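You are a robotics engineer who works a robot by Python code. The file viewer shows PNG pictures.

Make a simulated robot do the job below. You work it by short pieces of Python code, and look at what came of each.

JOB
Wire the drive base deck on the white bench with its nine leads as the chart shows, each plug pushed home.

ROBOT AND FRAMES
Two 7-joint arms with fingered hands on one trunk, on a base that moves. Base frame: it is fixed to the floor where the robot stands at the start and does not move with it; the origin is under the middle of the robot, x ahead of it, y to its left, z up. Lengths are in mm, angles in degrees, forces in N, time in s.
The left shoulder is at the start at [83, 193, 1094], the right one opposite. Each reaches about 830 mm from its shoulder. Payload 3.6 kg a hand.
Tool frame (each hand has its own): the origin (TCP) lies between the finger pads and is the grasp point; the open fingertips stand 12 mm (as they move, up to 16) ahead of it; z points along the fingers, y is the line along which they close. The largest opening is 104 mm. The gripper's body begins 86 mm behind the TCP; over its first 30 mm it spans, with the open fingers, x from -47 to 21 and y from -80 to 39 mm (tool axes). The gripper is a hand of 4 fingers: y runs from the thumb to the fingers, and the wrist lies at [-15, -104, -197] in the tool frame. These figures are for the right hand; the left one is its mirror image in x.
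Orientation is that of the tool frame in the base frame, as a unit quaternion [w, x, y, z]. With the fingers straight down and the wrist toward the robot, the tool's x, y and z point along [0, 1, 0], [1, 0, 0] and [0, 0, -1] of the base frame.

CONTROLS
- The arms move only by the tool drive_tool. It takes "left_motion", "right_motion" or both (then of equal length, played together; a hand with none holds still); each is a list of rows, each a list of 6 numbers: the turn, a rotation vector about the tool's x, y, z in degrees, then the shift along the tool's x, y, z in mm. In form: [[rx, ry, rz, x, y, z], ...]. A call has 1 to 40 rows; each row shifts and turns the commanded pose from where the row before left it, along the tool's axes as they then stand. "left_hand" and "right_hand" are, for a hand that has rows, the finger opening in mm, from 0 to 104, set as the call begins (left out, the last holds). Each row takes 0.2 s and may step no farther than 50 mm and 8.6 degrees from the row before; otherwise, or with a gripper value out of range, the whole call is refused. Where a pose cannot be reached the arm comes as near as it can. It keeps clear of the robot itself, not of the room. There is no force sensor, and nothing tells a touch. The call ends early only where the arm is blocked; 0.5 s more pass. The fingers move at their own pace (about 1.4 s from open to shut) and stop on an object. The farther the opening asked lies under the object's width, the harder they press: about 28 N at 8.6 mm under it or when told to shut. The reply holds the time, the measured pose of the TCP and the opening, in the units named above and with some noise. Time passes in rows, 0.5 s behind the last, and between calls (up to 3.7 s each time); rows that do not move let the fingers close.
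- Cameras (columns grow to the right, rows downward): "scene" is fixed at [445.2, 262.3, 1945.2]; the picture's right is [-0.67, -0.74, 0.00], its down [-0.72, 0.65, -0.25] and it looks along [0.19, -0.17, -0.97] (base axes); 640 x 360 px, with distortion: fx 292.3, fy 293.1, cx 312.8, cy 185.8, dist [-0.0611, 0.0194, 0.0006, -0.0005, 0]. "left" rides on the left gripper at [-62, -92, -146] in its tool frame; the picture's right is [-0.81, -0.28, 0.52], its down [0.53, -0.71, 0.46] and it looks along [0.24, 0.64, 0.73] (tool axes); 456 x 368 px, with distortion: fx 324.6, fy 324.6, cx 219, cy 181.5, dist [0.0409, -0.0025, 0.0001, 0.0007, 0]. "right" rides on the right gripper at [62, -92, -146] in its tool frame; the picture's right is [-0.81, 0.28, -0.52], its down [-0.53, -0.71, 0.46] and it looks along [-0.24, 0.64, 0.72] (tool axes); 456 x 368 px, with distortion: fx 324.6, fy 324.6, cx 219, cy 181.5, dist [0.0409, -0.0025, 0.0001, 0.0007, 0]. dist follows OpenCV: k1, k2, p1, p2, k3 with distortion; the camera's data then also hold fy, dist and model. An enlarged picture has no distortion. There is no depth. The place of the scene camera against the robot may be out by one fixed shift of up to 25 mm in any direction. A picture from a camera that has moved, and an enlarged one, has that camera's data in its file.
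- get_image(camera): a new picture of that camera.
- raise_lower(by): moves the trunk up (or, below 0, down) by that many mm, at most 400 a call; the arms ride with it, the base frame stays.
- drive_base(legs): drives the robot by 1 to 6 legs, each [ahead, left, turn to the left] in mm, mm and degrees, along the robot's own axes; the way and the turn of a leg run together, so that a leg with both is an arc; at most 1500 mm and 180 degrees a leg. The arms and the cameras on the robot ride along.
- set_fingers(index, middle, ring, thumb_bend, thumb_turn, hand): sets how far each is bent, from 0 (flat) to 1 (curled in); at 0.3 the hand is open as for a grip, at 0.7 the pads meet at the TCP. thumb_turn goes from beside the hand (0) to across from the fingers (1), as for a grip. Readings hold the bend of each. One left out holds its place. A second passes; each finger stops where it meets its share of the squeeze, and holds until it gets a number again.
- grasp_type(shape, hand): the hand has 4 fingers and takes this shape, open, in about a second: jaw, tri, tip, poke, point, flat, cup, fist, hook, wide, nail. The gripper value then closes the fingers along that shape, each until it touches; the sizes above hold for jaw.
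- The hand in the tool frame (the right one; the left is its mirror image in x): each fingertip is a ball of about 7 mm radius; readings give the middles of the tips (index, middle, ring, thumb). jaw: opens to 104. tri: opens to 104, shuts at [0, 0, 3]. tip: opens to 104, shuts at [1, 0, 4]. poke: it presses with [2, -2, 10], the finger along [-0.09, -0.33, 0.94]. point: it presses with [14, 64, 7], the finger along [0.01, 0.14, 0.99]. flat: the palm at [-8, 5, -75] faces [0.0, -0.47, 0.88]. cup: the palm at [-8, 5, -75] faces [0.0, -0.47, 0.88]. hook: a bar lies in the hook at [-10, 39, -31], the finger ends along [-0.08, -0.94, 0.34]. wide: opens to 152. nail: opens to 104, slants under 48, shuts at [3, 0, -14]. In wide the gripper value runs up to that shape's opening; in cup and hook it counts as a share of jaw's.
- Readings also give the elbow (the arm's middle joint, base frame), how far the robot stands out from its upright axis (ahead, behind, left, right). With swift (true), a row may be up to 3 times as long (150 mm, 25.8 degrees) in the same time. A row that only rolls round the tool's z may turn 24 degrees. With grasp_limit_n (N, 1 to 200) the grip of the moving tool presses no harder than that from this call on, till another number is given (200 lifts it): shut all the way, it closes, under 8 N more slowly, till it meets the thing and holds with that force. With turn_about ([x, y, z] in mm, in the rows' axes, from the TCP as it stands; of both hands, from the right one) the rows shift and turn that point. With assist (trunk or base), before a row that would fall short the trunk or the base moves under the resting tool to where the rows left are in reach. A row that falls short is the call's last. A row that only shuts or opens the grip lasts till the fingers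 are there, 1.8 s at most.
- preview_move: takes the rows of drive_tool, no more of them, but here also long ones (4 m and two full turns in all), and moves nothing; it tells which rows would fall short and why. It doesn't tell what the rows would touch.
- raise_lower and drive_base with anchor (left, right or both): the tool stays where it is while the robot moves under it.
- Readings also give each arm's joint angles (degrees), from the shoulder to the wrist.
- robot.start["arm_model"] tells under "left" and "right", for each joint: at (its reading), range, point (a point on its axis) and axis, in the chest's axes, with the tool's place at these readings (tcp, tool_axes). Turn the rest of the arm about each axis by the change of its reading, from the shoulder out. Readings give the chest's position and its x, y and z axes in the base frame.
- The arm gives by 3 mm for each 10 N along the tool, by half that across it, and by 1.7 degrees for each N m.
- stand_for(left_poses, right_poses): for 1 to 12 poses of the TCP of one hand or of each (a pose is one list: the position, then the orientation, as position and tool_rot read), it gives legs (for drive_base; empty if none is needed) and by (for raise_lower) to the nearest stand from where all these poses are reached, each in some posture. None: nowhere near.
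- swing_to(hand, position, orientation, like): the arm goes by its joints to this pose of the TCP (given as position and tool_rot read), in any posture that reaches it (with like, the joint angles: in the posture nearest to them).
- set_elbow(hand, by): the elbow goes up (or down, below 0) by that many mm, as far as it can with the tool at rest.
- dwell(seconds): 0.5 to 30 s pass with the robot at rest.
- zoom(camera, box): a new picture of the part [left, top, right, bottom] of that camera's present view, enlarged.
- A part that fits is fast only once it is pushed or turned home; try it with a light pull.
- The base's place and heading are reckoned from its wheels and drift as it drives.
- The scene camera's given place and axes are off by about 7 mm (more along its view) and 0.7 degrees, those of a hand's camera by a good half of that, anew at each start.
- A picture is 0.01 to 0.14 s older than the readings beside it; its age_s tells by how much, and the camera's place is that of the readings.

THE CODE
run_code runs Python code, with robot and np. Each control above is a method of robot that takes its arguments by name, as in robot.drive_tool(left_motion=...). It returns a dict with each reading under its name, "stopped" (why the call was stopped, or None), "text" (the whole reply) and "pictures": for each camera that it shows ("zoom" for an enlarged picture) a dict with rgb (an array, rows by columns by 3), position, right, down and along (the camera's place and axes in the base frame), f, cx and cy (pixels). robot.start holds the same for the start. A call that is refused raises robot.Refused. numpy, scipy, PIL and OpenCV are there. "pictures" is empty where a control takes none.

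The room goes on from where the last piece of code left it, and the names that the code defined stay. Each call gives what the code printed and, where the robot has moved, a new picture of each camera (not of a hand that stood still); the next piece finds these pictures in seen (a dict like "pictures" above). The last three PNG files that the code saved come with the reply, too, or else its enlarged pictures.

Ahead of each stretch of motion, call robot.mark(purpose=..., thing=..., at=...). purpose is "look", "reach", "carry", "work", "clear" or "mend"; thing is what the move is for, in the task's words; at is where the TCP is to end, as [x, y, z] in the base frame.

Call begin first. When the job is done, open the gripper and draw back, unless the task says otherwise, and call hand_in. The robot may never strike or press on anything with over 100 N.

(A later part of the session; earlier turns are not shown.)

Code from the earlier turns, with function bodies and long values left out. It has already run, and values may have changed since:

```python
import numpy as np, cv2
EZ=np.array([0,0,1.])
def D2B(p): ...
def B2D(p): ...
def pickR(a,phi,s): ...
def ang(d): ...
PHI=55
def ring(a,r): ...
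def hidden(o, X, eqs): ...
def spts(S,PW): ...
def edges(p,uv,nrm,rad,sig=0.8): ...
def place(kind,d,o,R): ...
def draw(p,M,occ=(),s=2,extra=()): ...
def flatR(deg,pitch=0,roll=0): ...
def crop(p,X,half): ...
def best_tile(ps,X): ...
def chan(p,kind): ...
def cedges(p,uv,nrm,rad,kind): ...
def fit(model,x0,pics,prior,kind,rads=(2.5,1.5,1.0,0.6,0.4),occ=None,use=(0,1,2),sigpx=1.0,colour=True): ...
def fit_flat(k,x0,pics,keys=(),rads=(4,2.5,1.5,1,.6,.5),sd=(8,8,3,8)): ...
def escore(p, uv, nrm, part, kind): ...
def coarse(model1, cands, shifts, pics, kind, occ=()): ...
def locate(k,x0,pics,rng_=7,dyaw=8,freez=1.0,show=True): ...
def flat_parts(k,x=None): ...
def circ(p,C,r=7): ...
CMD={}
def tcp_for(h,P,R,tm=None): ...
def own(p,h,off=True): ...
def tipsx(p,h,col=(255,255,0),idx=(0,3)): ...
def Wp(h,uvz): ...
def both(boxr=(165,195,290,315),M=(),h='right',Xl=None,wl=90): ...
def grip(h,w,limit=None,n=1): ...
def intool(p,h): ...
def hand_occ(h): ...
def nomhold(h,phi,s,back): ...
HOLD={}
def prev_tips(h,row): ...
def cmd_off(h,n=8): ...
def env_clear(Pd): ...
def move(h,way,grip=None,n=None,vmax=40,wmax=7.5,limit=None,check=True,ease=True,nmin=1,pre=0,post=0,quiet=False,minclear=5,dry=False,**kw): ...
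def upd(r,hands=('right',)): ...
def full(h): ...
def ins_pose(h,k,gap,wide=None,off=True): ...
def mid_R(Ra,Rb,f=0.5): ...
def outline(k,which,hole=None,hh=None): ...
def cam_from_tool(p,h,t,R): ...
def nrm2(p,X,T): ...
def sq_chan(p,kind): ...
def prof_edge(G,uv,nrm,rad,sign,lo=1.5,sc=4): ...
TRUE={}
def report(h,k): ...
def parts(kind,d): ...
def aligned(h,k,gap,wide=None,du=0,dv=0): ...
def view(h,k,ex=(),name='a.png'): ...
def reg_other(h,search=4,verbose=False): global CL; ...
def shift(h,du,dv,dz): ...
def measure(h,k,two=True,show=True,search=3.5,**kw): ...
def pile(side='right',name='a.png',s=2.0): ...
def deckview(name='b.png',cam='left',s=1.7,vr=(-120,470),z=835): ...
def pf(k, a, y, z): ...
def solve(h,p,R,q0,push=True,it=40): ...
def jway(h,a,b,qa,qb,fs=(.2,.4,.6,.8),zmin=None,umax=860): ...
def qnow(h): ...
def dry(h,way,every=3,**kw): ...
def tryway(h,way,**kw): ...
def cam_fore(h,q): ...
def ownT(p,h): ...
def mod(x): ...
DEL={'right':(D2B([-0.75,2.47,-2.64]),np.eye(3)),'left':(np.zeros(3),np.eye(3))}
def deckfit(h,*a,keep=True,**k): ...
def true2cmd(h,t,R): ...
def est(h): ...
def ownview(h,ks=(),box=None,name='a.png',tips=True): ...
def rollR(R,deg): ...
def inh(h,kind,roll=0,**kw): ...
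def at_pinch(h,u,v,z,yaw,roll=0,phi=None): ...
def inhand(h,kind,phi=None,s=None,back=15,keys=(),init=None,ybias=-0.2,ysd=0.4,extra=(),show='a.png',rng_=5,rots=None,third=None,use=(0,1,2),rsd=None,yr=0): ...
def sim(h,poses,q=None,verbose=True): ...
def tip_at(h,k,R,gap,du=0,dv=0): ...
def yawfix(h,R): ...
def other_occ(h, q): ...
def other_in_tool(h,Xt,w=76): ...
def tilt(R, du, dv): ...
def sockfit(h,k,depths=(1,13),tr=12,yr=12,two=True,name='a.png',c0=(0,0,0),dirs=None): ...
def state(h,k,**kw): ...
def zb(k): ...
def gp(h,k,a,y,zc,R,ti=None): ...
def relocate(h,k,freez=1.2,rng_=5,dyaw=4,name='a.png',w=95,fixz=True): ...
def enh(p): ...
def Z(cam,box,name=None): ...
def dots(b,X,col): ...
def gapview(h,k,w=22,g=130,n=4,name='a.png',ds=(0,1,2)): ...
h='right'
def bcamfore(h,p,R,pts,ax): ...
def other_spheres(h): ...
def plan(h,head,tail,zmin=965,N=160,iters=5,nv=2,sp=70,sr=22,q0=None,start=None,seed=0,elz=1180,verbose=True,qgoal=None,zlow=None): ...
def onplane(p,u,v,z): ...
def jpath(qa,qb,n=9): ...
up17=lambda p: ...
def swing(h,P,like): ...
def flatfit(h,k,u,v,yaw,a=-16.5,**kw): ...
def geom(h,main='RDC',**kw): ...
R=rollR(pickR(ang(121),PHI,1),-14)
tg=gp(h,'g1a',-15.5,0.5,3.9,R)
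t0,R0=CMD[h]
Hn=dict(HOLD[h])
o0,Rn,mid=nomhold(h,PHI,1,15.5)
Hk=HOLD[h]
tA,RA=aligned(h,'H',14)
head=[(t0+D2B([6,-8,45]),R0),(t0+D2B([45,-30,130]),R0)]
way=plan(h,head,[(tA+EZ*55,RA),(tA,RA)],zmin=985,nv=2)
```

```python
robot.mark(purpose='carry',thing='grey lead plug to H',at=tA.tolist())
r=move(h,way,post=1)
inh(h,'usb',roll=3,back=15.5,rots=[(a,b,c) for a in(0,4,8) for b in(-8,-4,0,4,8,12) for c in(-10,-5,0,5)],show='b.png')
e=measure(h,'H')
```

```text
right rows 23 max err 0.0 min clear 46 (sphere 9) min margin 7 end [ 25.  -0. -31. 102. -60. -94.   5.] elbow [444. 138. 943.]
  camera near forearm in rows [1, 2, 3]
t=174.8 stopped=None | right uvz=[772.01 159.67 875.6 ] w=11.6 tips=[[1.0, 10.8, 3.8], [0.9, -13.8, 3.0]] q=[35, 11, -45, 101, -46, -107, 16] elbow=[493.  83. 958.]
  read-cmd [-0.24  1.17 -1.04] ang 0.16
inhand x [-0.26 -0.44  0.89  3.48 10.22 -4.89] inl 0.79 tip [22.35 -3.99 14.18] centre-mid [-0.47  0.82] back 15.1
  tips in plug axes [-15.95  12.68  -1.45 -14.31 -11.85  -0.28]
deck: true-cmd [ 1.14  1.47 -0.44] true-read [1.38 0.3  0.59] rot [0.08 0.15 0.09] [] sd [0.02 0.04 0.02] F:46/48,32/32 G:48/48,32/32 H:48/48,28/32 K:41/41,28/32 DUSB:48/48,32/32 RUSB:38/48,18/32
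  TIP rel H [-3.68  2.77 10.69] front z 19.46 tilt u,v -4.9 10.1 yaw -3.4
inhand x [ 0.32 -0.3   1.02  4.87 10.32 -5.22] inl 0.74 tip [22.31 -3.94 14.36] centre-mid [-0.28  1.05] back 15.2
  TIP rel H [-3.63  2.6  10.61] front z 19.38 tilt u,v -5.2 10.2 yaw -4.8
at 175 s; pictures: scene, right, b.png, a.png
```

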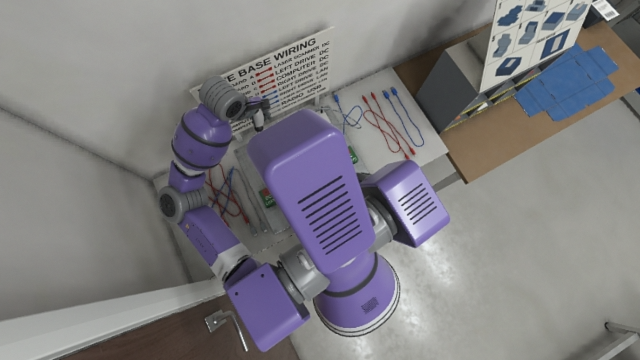

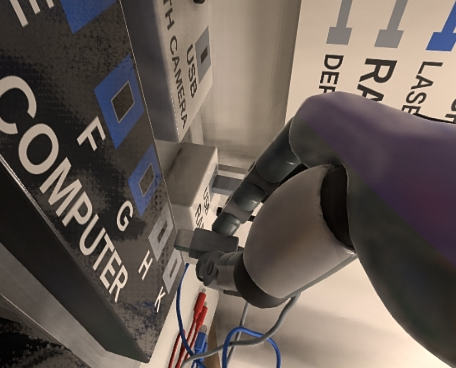

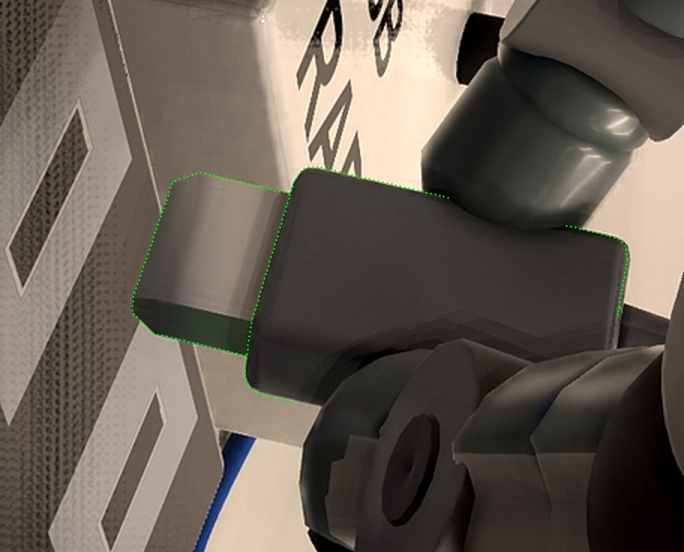

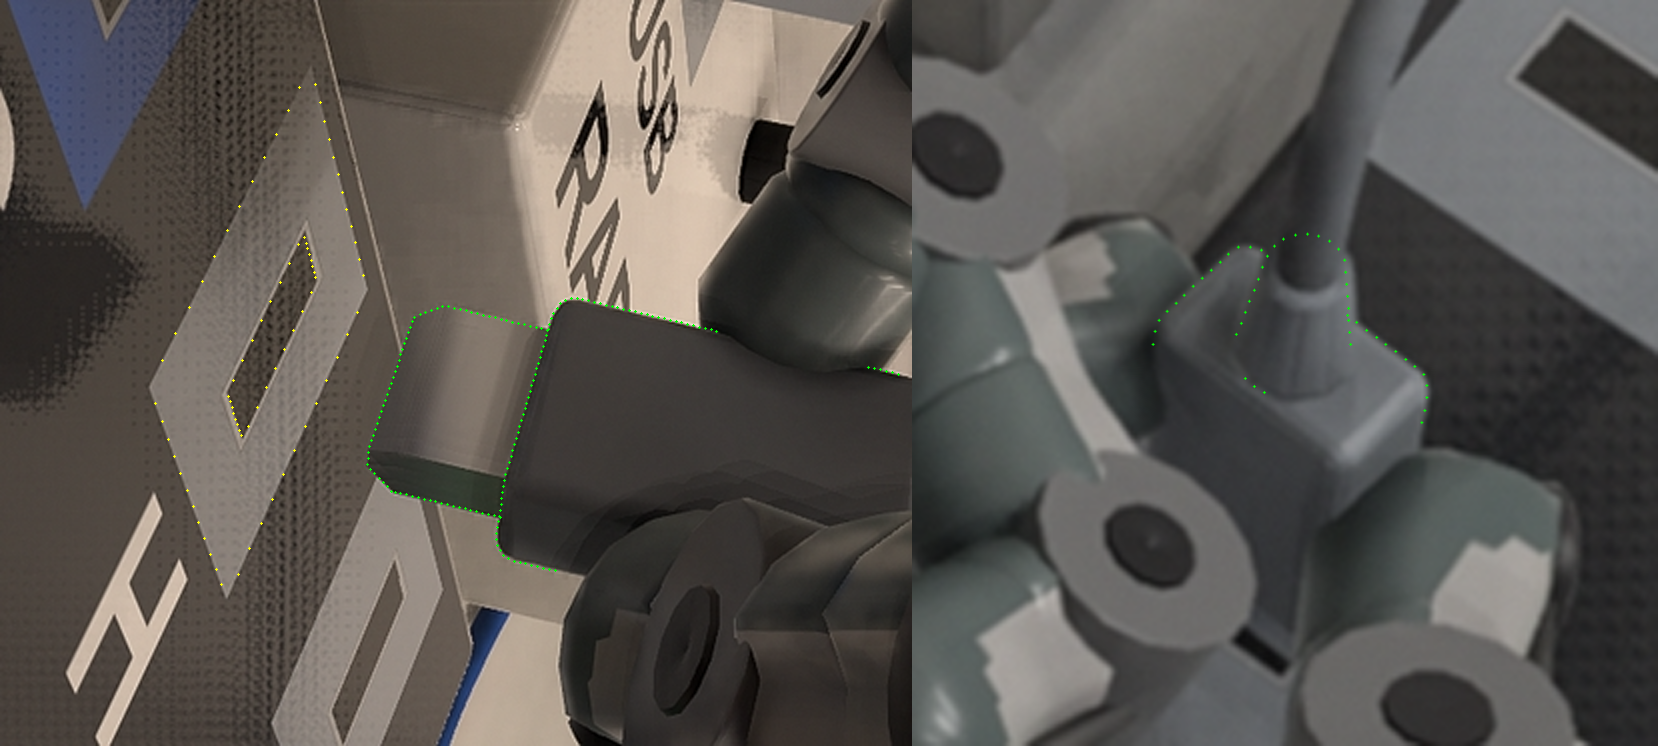

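```python
k='H'
tt,Rt=TRUE[h]
Rn=yawfix(h,tilt(Rt,3.5,-2.0))
tg=tip_at(h,k,Rn,1.0)
robot.mark(purpose='work',thing='grey plug into H',at=(tg[0]-EZ*10).tolist())
sim(h,[tg,(tg[0]-EZ*12,tg[1])])
r=move(h,[tg],n=3,post=1)
e=measure(h,k)
```

```text
right rows 2 max err 0.0 min clear 17 (sphere 10) min margin 15 end [ 29.  11. -43. 100. -53. -97.  17.] elbow [464.  82. 950.]
right rows 3 max err 0.0 min clear 29 (sphere 10) min margin 13 end [ 27.   8. -40. 102. -56. -95.  13.] elbow [454.  93. 947.]
t=176.8 stopped=None | right uvz=[776.04 158.43 866.  ] w=12.4 tips=[[1.0, 10.8, 3.8], [0.9, -13.8, 3.0]] q=[33, 14, -48, 101, -48, -102, 18] elbow=[482.  69. 958.]
  read-cmd [ 1.79  1.4  -1.23] ang 0.11
deck: true-cmd [2.78 1.49 0.63] true-read [0.98 0.1  1.86] rot [0.09 0.31 0.07] [] sd [0.03 0.04 0.02] F:48/48,32/32 G:48/48,32/32 H:38/41,24/32 K:48/48,31/32 DUSB:48/48,32/32 RUSB:38/48,13/32
  TIP rel H [1.56 0.02 2.08] front z 10.93 tilt u,v -2.6 8.1 yaw 0.1
inhand x [ 0.37  0.24  1.04  6.54 11.07 -4.62] inl 0.75 tip [22.48 -3.15 14.13] centre-mid [0.25 1.07] back 15.1
  TIP rel H [2.32 0.38 2.11] front z 10.94 tilt u,v -2.1 8.9 yaw -1.5
at 177 s; pictures: scene, right, a.png
```

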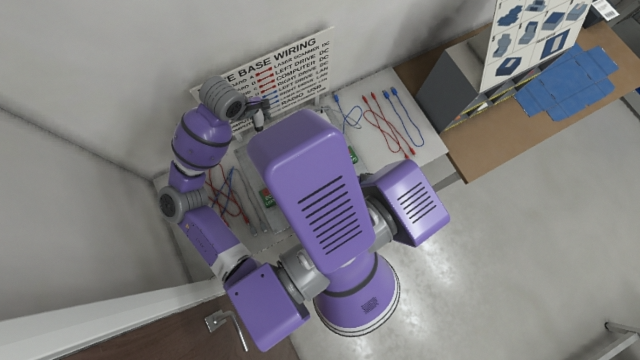

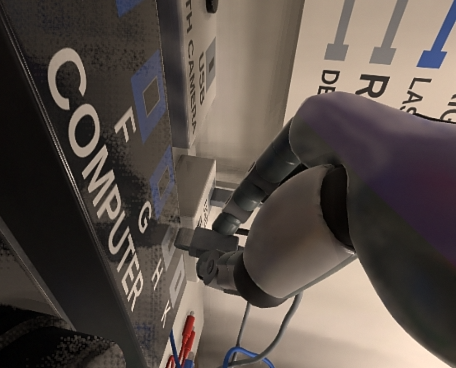

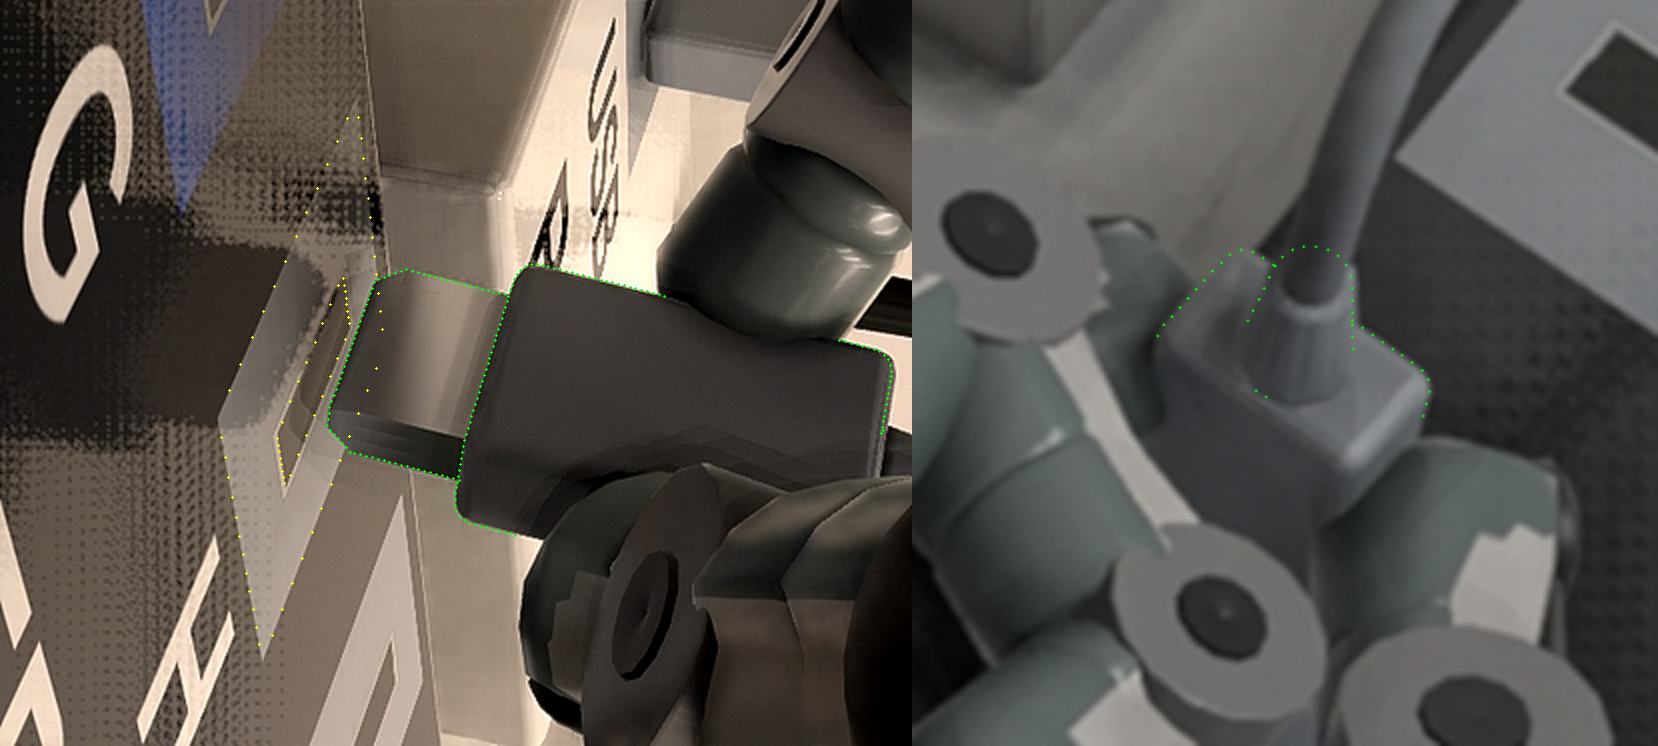

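```python
r=move(h,[shift(h,-2.4,-0.2,-1.2)],n=1,post=1)
e=measure(h,k)
```

```text
right rows 1 max err 0.0 min clear 27 (sphere 10) min margin 15 end [  30.   12.  -45.  102.  -51. -100.   17.] elbow [472.  75. 953.]
t=177.9 stopped=None | right uvz=[774.57 158.15 867.2 ] w=11.8 tips=[[0.7, 11.9, 4.4], [0.9, -13.8, 3.0]] q=[32, 14, -48, 102, -48, -102, 18] elbow=[484.  68. 957.]
  read-cmd [2.71 1.32 1.17] ang 0.11
deck: true-cmd [3.08 1.17 1.9 ] true-read [ 0.37 -0.16  0.73] rot [0.09 0.31 0.07] [] sd [0.03 0.04 0.02] F:48/48,32/32 G:48/48,32/32 H:36/41,24/32 K:48/48,31/32 DUSB:48/48,32/32 RUSB:38/48,11/32
  TIP rel H [ 0.23 -0.15  2.18] front z 11.01 tilt u,v -2.1 8.9 yaw -1.5
inhand x [ 0.49 -0.68  0.9   5.96 11.12 -4.3 ] inl 0.8 tip [22.52 -3.39 14.37] centre-mid [-0.65  0.97] back 15.4
  TIP rel H [ 0.01 -0.35  1.99] front z 10.83 tilt u,v -1.8 8.9 yaw -0.9
at 178 s; pictures: scene, a.png
```

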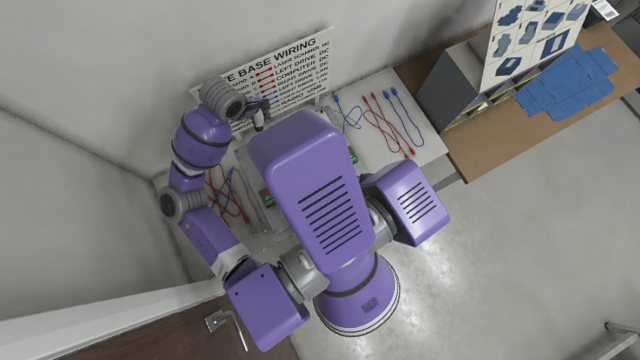

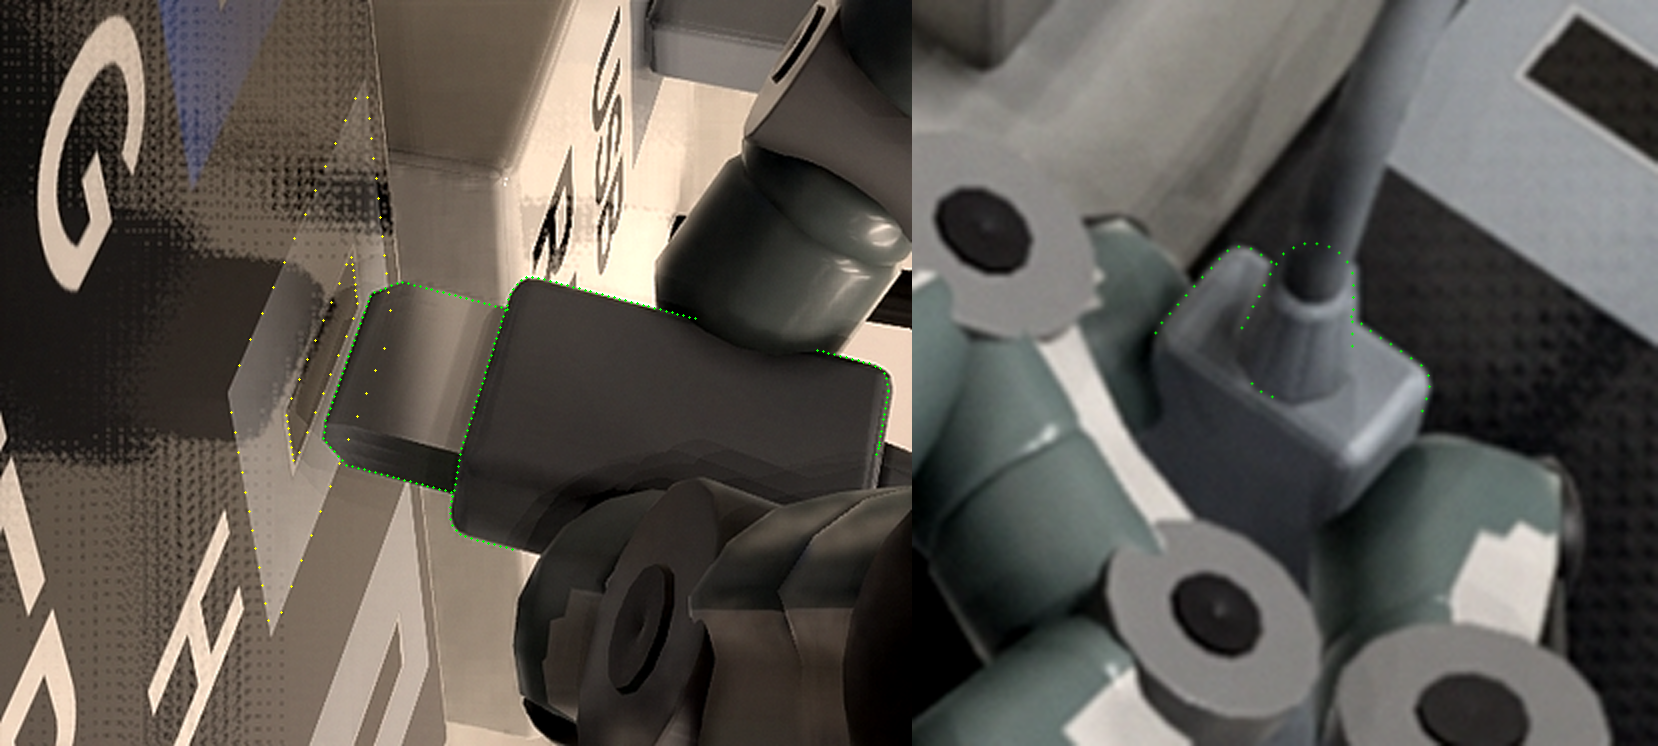

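```python
r=move(h,[shift(h,0,0.3,-5.3),shift(h,-0.3,3.5,-6.3)],n=4,post=0,vmax=3)
x=state(h,k,depths=(1,5),tr=6,yr=6,c0=(0,3,0))
```

```text
right rows 4 max err 0.0 min clear 21 (sphere 10) min margin 15 end [ 26.   8. -40. 101. -56. -95.  14.] elbow [452.  95. 947.]
t=179.6 stopped=None | right uvz=[773.42 160.23 861.4 ] w=11.6 tips=[[2.3, 12.7, 4.0], [-2.0, -13.1, 2.1]] q=[32, 14, -48, 101, -49, -102, 19] elbow=[484.  71. 956.]
  read-cmd [ 1.86 -0.1   1.67] ang 0.11
deck: true-cmd [2.22 0.99 3.09] true-read [0.35 1.09 1.42] rot [-0.    0.17  0.06] [] sd [0.04 0.05 0.02] F:48/48,32/32 G:48/48,32/32 H:29/40,0/6 K:45/45,31/32 DUSB:48/48,32/32 RUSB:39/48,15/32
  TIP rel H [-1.08  2.95 -3.12] front z 5.71 tilt u,v -1.6 8.9 yaw -0.9
in H: off -1.1 -0.5 depth 1.00 (of 8.9) tilt -7.2 1.1 yaw 2.1 inl 0.44 tips in plug axes [-14.11  12.28  -2.43 -14.01 -13.86  -0.36]
at 180 s; pictures: scene, right, a.png
```

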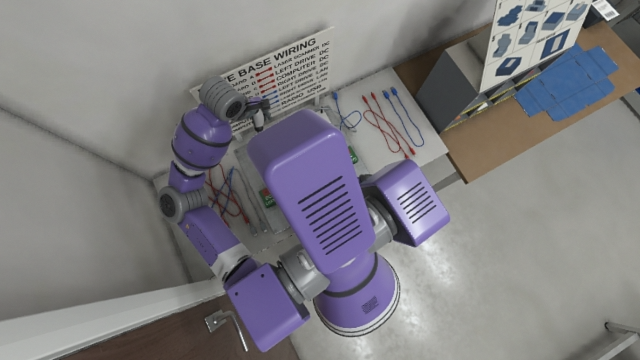

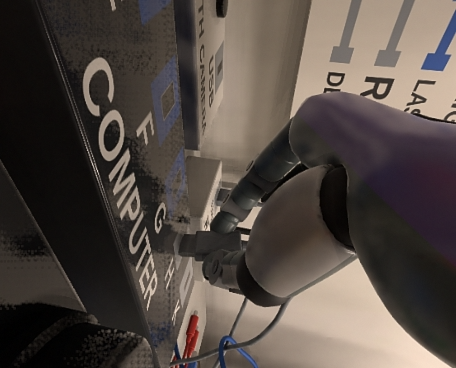

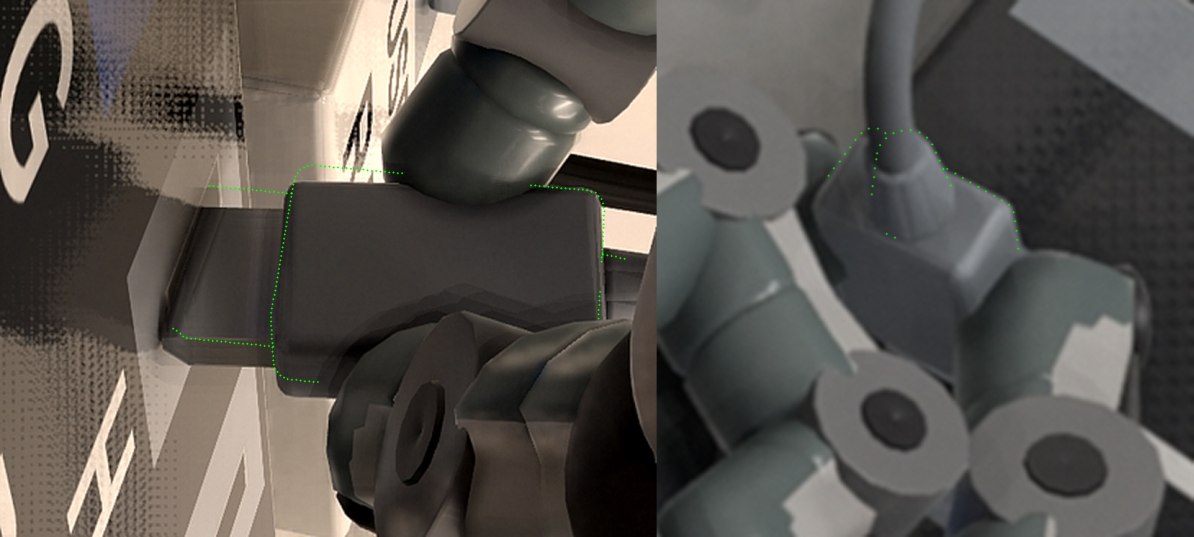

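```python
robot.mark(purpose='mend',thing='grey plug over H',at=shift(h,1,0,5)[0].tolist())
r=move(h,[shift(h,1.0,0,6.0)],n=2,post=1,vmax=4)
inh(h,'usb',roll=3,back=15,rots=[(a,b,c) for a in(0,4,8) for b in(-4,0,4,8,12) for c in(-15,-10,-5,0)],show=None)
e=measure(h,k)
```

```text
right rows 2 max err 0.0 min clear 24 (sphere 10) min margin 15 end [ 29.  10. -43. 102. -53. -98.  15.] elbow [465.  85. 950.]
t=180.9 stopped=None | right uvz=[772.69 159.84 865.7 ] w=12.6 tips=[[1.1, 12.0, 3.5], [3.2, -14.3, 3.0]] q=[32, 14, -48, 102, -49, -102, 18] elbow=[483.  71. 959.]
  read-cmd [ 0.14 -0.49 -0.03] ang 0.17
inhand x [-0.07 -0.25  2.35  4.33 10.21  1.4 ] inl 0.89 tip [22.48 -0.83 15.17] centre-mid [-0.24  2.26] back 14.5
  tips in plug axes [-15.04  13.26  -2.58 -13.98 -13.1   -2.04]
deck: true-cmd [ 1.57 -0.15  1.39] true-read [1.43 0.34 1.43] rot [ 0.09  0.22 -0.07] [] sd [0.04 0.05 0.02] F:48/48,32/32 G:48/48,32/32 H:35/40,13/24 K:48/48,30/32 DUSB:48/48,32/32 RUSB:40/48,15/32
  TIP rel H [1.83 1.38 0.94] front z 9.77 tilt u,v 3.9 8.5 yaw 0.8
inhand x [-0.45 -0.91  1.8   3.69 10.52 -0.89] inl 0.81 tip [22.54 -2.43 14.39] centre-mid [-0.92  1.66] back 14.2
  TIP rel H [0.16 1.92 1.22] front z 10.06 tilt u,v 1.6 8.7 yaw 1.4
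at 182 s; pictures: scene, right, a.png
```

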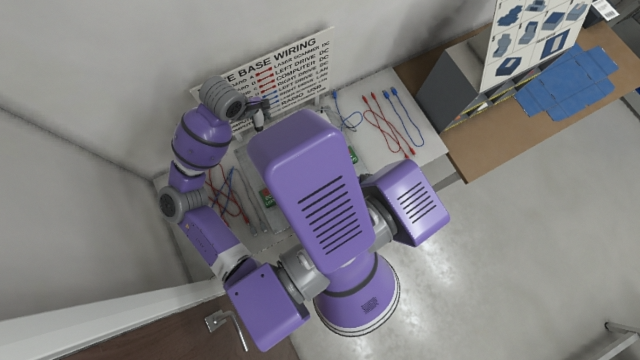

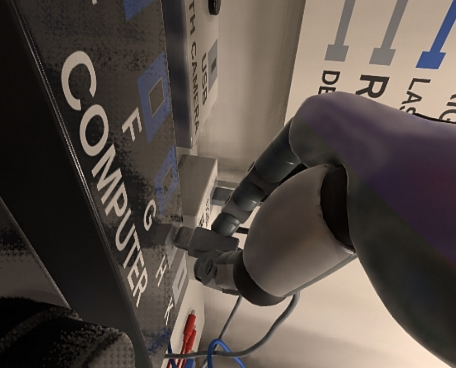

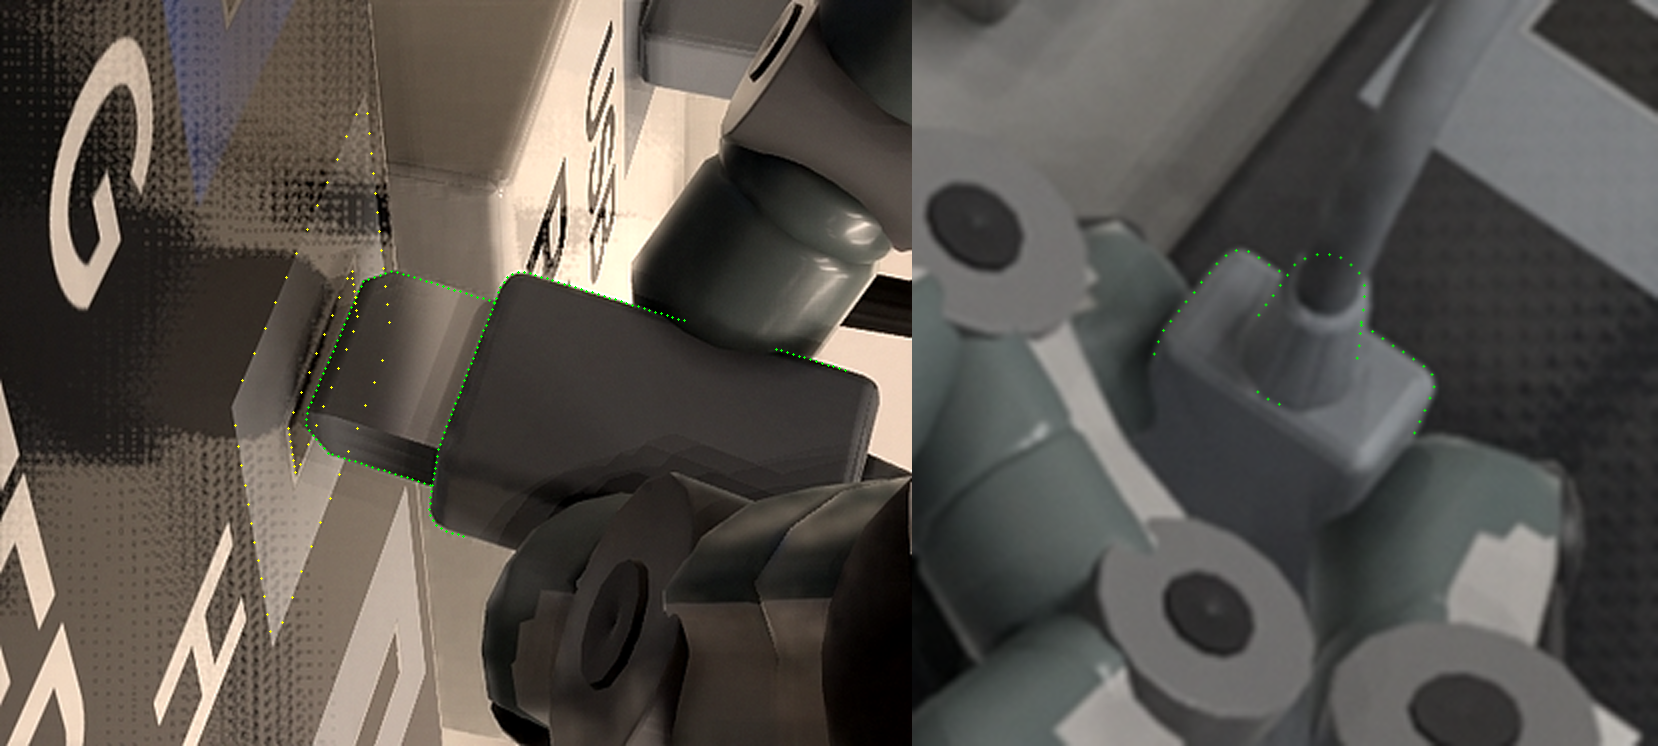

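```python
e=measure(h,k,ysd=1.0)
e=measure(h,k,ysd=1.0,show=False)
```

```text
deck: true-cmd [ 1.57 -0.15  1.39] true-read [1.43 0.34 1.43] rot [ 0.09  0.22 -0.07] [] sd [0.04 0.05 0.02] F:48/48,32/32 G:48/48,32/32 H:36/40,13/23 K:48/48,30/32 DUSB:48/48,32/32 RUSB:40/48,13/32
  TIP rel H [0.16 1.92 1.22] front z 10.06 tilt u,v 1.6 8.7 yaw 1.4
inhand x [-0.44 -0.89  1.83  3.66 10.6  -0.95] inl 0.82 tip [22.54 -2.43 14.39] centre-mid [-0.9   1.69] back 14.2
  TIP rel H [0.16 1.92 1.22] front z 10.06 tilt u,v 1.5 8.7 yaw 1.4
deck: true-cmd [ 1.57 -0.16  1.39] true-read [1.43 0.33 1.43] rot [ 0.09  0.22 -0.07] [] sd [0.04 0.05 0.02] F:48/48,32/32 G:48/48,32/32 H:36/40,13/23 K:48/48,30/32 DUSB:48/48,32/32 RUSB:40/48,14/32
  TIP rel H [0.16 1.92 1.22] front z 10.06 tilt u,v 1.5 8.7 yaw 1.4
inhand x [-0.44 -0.9   1.83  3.62 10.67 -0.96] inl 0.81 tip [22.55 -2.44 14.36] centre-mid [-0.91  1.69] back 14.2
  TIP rel H [0.14 1.94 1.22] front z 10.06 tilt u,v 1.5 8.8 yaw 1.5
at 182 s; pictures: a.png
```

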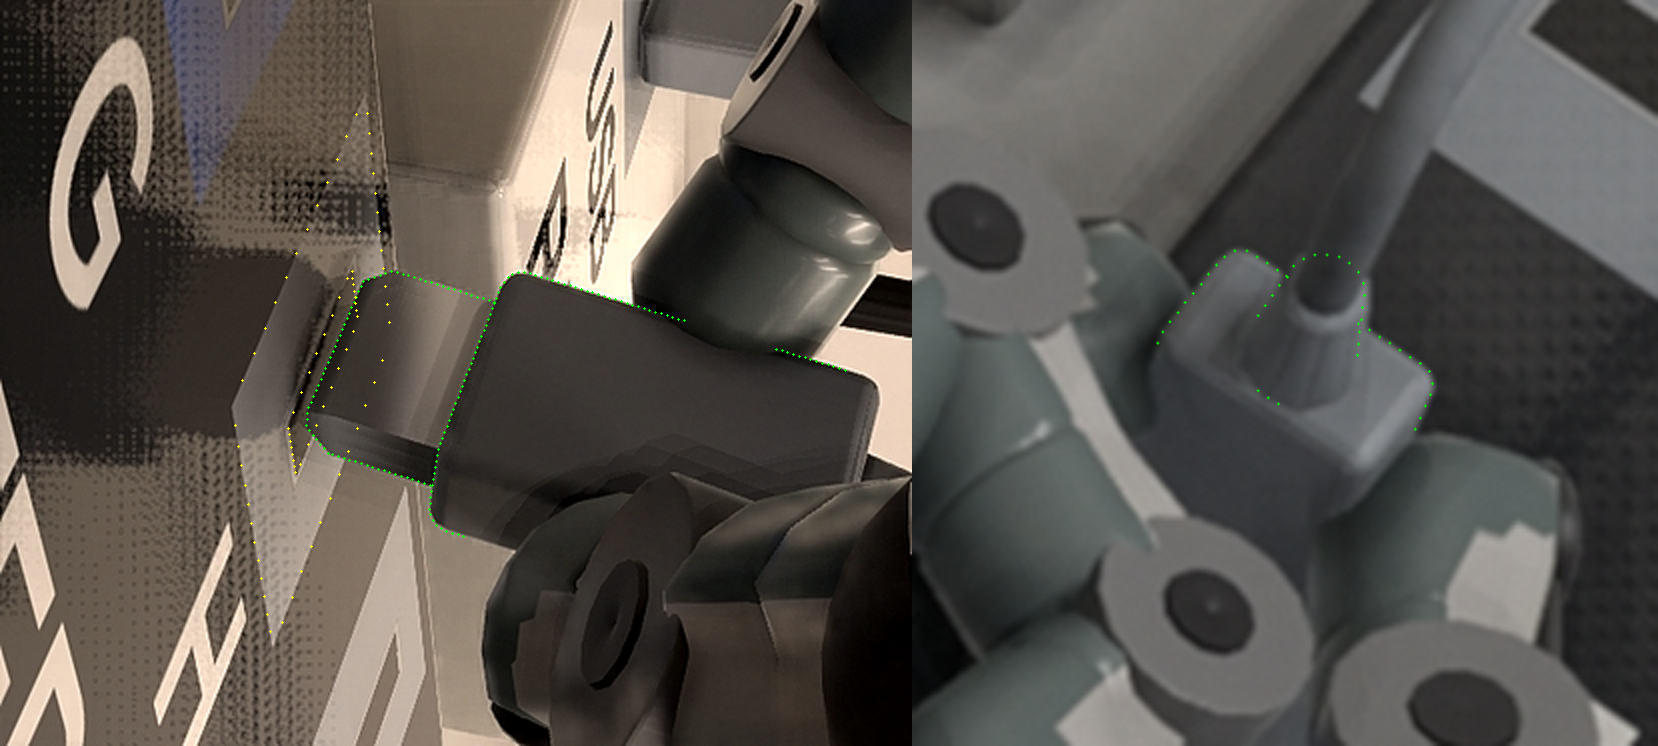

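```python
robot.mark(purpose='work',thing='grey plug into H',at=shift(h,0,0,-10)[0].tolist())
r=move(h,[shift(h,-0.1,-2.4,-0.5),shift(h,-0.1,-2.7,-2.2)],n=2,post=1,vmax=3)
e=measure(h,k,ysd=1.0)
```

```text
right rows 2 max err 0.0 min clear 25 (sphere 10) min margin 15 end [ 29.  11. -43. 102. -53. -98.  16.] elbow [464.  83. 950.]
t=182.8 stopped=None | right uvz=[771.71 157.21 864.6 ] w=11.7 tips=[[1.0, 11.5, 4.2], [0.9, -13.8, 2.6]] q=[32, 14, -48, 102, -49, -102, 19] elbow=[483.  66. 958.]
  read-cmd [-0.74 -0.41  1.07] ang 0.17
deck: true-cmd [1.06 0.05 1.46] true-read [1.8  0.47 0.4 ] rot [ 0.06  0.2  -0.07] [] sd [0.04 0.05 0.02] F:48/48,32/32 G:48/48,32/32 H:37/40,18/21 K:45/45,31/32 DUSB:48/48,32/32 RUSB:40/48,14/32
  TIP rel H [-0.45 -0.56 -0.91] front z 7.93 tilt u,v 1.6 8.8 yaw 1.5
inhand x [ 0.23 -0.65  1.09  3.31 11.33  0.17] inl 0.75 tip [22.45 -1.73 14.03] centre-mid [-0.65  1.09] back 15.0
  TIP rel H [ 0.22 -0.28 -0.6 ] front z 8.21 tilt u,v 2.6 9.5 yaw 1.8
at 183 s; pictures: scene, a.png
```

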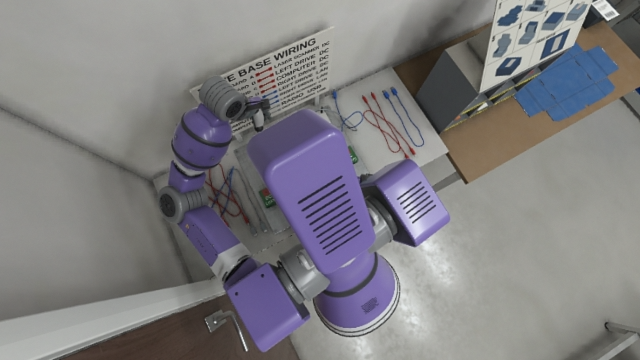

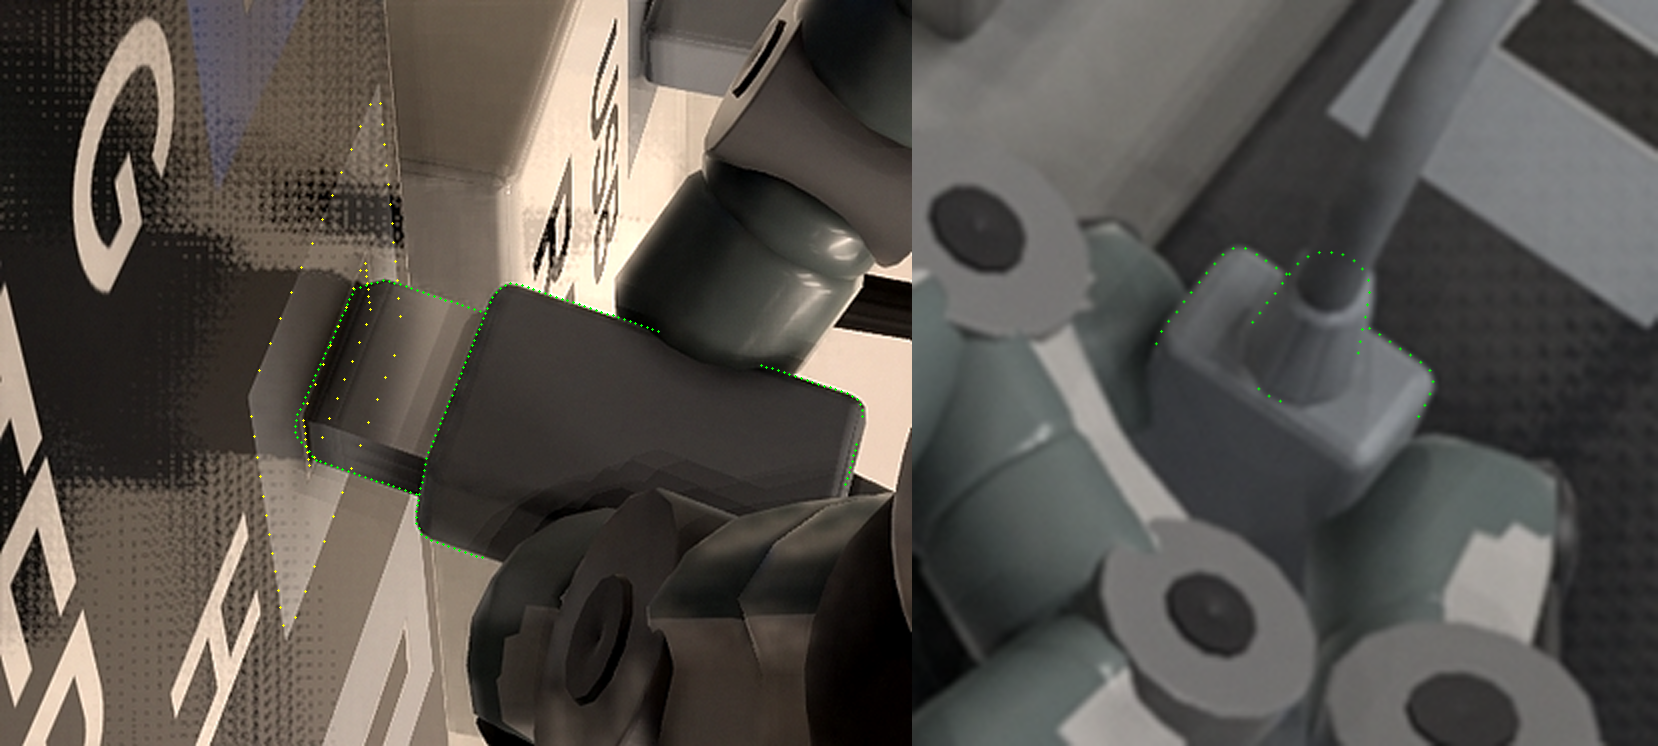

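```python
r=move(h,[shift(h,0.1,0.4,-2.8),shift(h,0.7,4.2,-3.8)],n=3,post=0,vmax=3)
x=state(h,k,depths=(1,4),tr=6,yr=3,c0=(0,3,0))
```

```text
right rows 3 max err 0.0 min clear 21 (sphere 10) min margin 16 end [ 28.   9. -42. 100. -55. -96.  15.] elbow [459.  91. 948.]
t=184.0 stopped=None | right uvz=[773.36 162.07 860.6 ] w=11.8 tips=[[3.6, 12.6, 3.6], [0.0, -12.1, 2.4]] q=[32, 13, -48, 100, -49, -101, 19] elbow=[483.  71. 957.]
  read-cmd [0.21 0.25 0.87] ang 0.11
deck: true-cmd [1.93 0.22 1.99] true-read [ 1.72 -0.02  1.12] rot [0.05 0.25 0.02] [] sd [0.04 0.05 0.02] F:48/48,32/32 G:48/48,31/32 H:34/39,10/12 K:47/48,31/32 DUSB:48/48,32/32 RUSB:33/42,17/32
  TIP rel H [ 1.8   4.08 -3.87] front z 4.94 tilt u,v 2.6 9.5 yaw 1.8
in H: off 0.0 -0.2 depth 2.36 (of 8.9) tilt -4.5 -0.3 yaw 2.6 inl 0.65 tips in plug axes [-12.96  13.6   -3.23 -13.24 -11.3   -1.2 ]
at 184 s; pictures: scene, right, a.png
```

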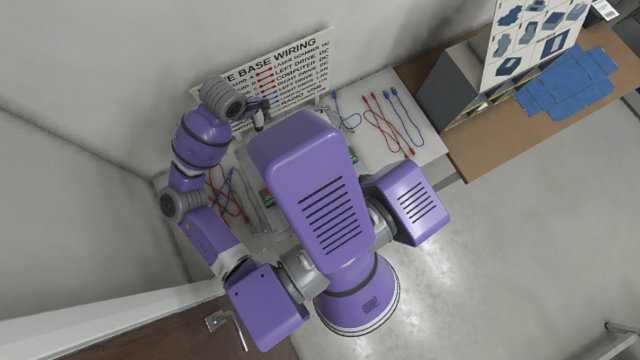

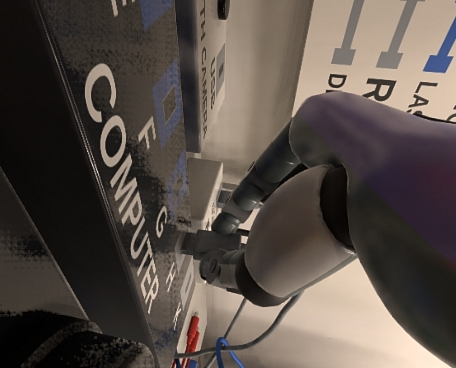

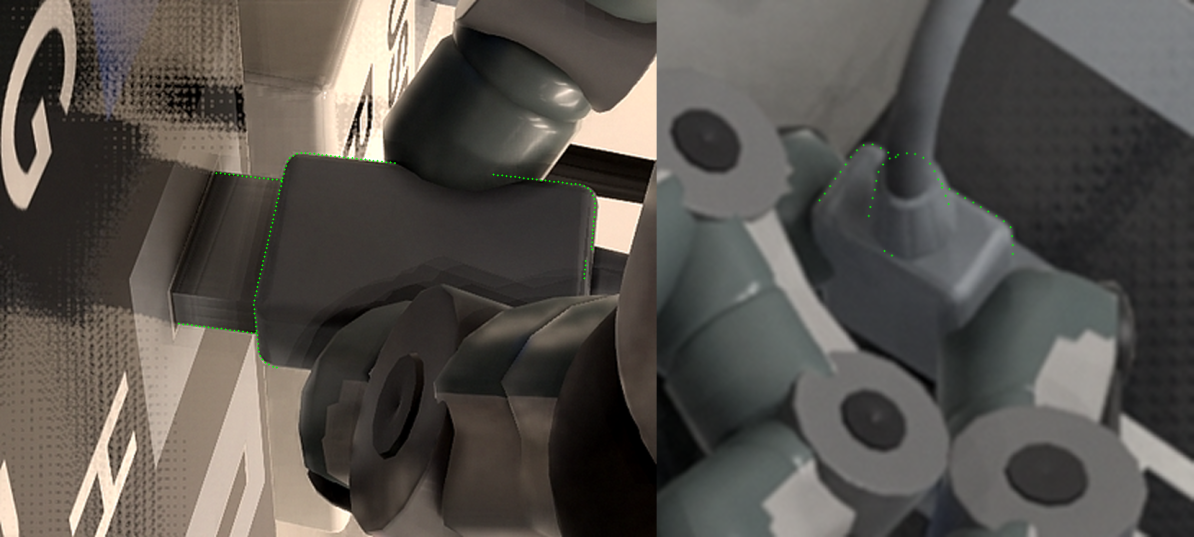

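```python
r=move(h,[shift(h,-1.5,-0.6,-1.5),shift(h,-1.8,-1.0,-6.5)],n=3,post=0,vmax=3)
x=state(h,k,depths=(2,7),tr=6,yr=3)
```

```text
right rows 3 max err 0.0 min clear 15 (sphere 10) min margin 16 end [ 27.   9. -42.  99. -55. -96.  16.] elbow [457.  90. 948.]
t=185.5 stopped=None | right uvz=[771.9  162.53 854.7 ] w=11.6 tips=[[1.4, 12.2, 4.4], [0.0, -12.1, 2.4]] q=[32, 13, -48, 99, -49, -101, 20] elbow=[481.  75. 958.]
  read-cmd [0.55 1.7  1.47] ang 0.11
deck: true-cmd [1.59 1.89 1.56] true-read [1.05 0.19 0.1 ] rot [0.06 0.28 0.03] [] sd [0.05 0.07 0.02] F:48/48,32/32 G:48/48,32/32 H:33/36 K:26/26,17/17 DUSB:48/48,32/32 RUSB:25/44,8/32
  TIP rel H [-2.32  0.48 -9.28] front z -0.36 tilt u,v -4.5 -0.3 yaw 2.6
in H: off -0.5 0.2 depth 7.35 (of 8.9) tilt 3.9 -1.8 yaw -1.4 inl 0.62 tips in plug axes [-10.43  13.77  -2.29 -12.9  -10.46  -0.41]
at 186 s; pictures: scene, right, a.png
```

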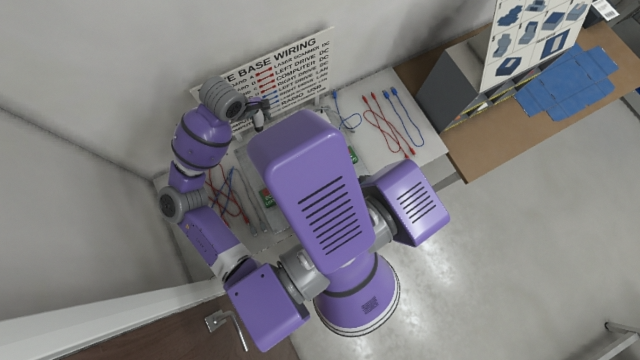

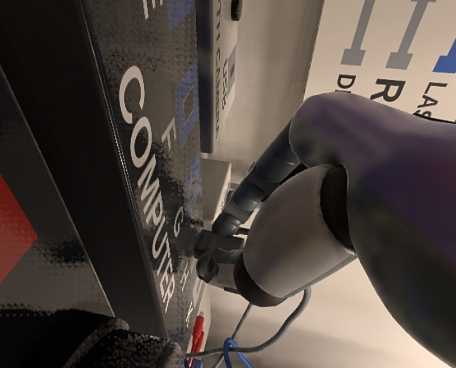

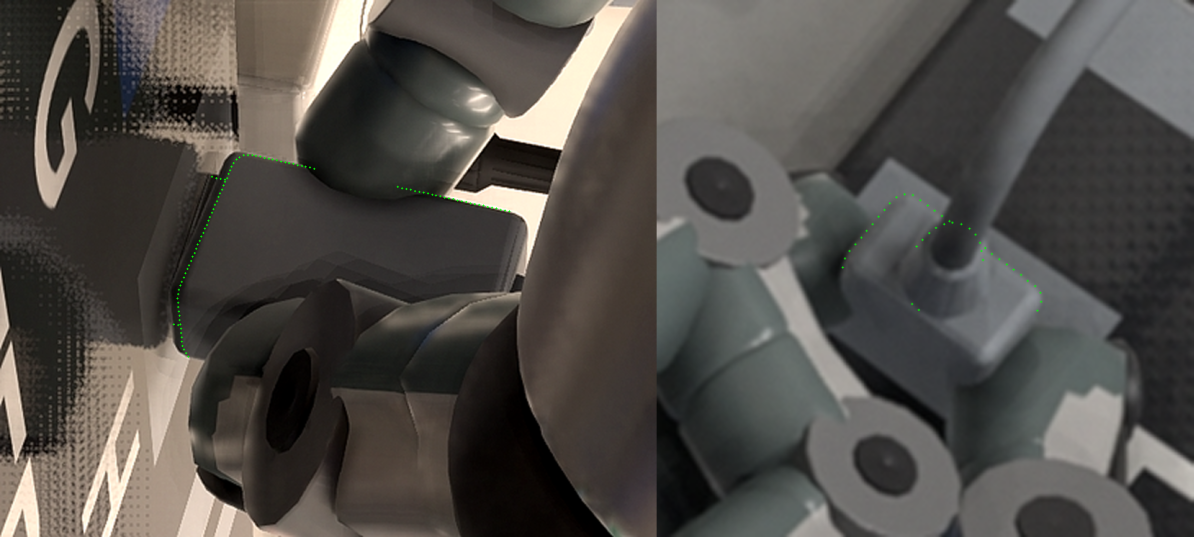

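```python
r=move(h,[shift(h,0.9,-0.3,-1.5),shift(h,1.0,-0.6,-6.0)],n=3,post=0,vmax=3)
x=state(h,k,depths=(7,9.5),tr=3,yr=3,name='b.png'); gapview(h,k,g=110)
```

```text
right rows 3 max err 0.0 min clear 9 (sphere 10) min margin 16 end [ 28.   9. -42.  98. -54. -95.  18.] elbow [458.  89. 948.]
t=187.2 stopped=None | right uvz=[773.33 162.58 849.3 ] w=11.3 tips=[[1.7, 10.2, 3.5], [-0.5, -12.8, 2.2]] q=[32, 13, -48, 98, -49, -100, 21] elbow=[480.  75. 954.]
  read-cmd [0.98 2.35 2.07] ang 0.26
deck: true-cmd [1.91 2.63 4.61] true-read [0.93 0.28 2.54] rot [0.09 0.21 0.12] [] sd [0.06 0.08 0.02] F:48/48,32/32 G:48/48,29/32 H:22/32 K:24/24,16/16 DUSB:48/48,32/32 RUSB:22/45,6/32
  TIP rel H [  1.41   0.05 -10.28] front z -1.36 tilt u,v 4.1 -1.9 yaw -1.3
in H: off 0.1 0.1 depth 9.18 (of 8.9) tilt -2.2 4.0 yaw -0.6 inl 0.56 tips in plug axes [-10.49  11.19  -4.12 -10.9  -11.83  -1.76]
at 187 s; pictures: scene, right, b.png, a.png
```

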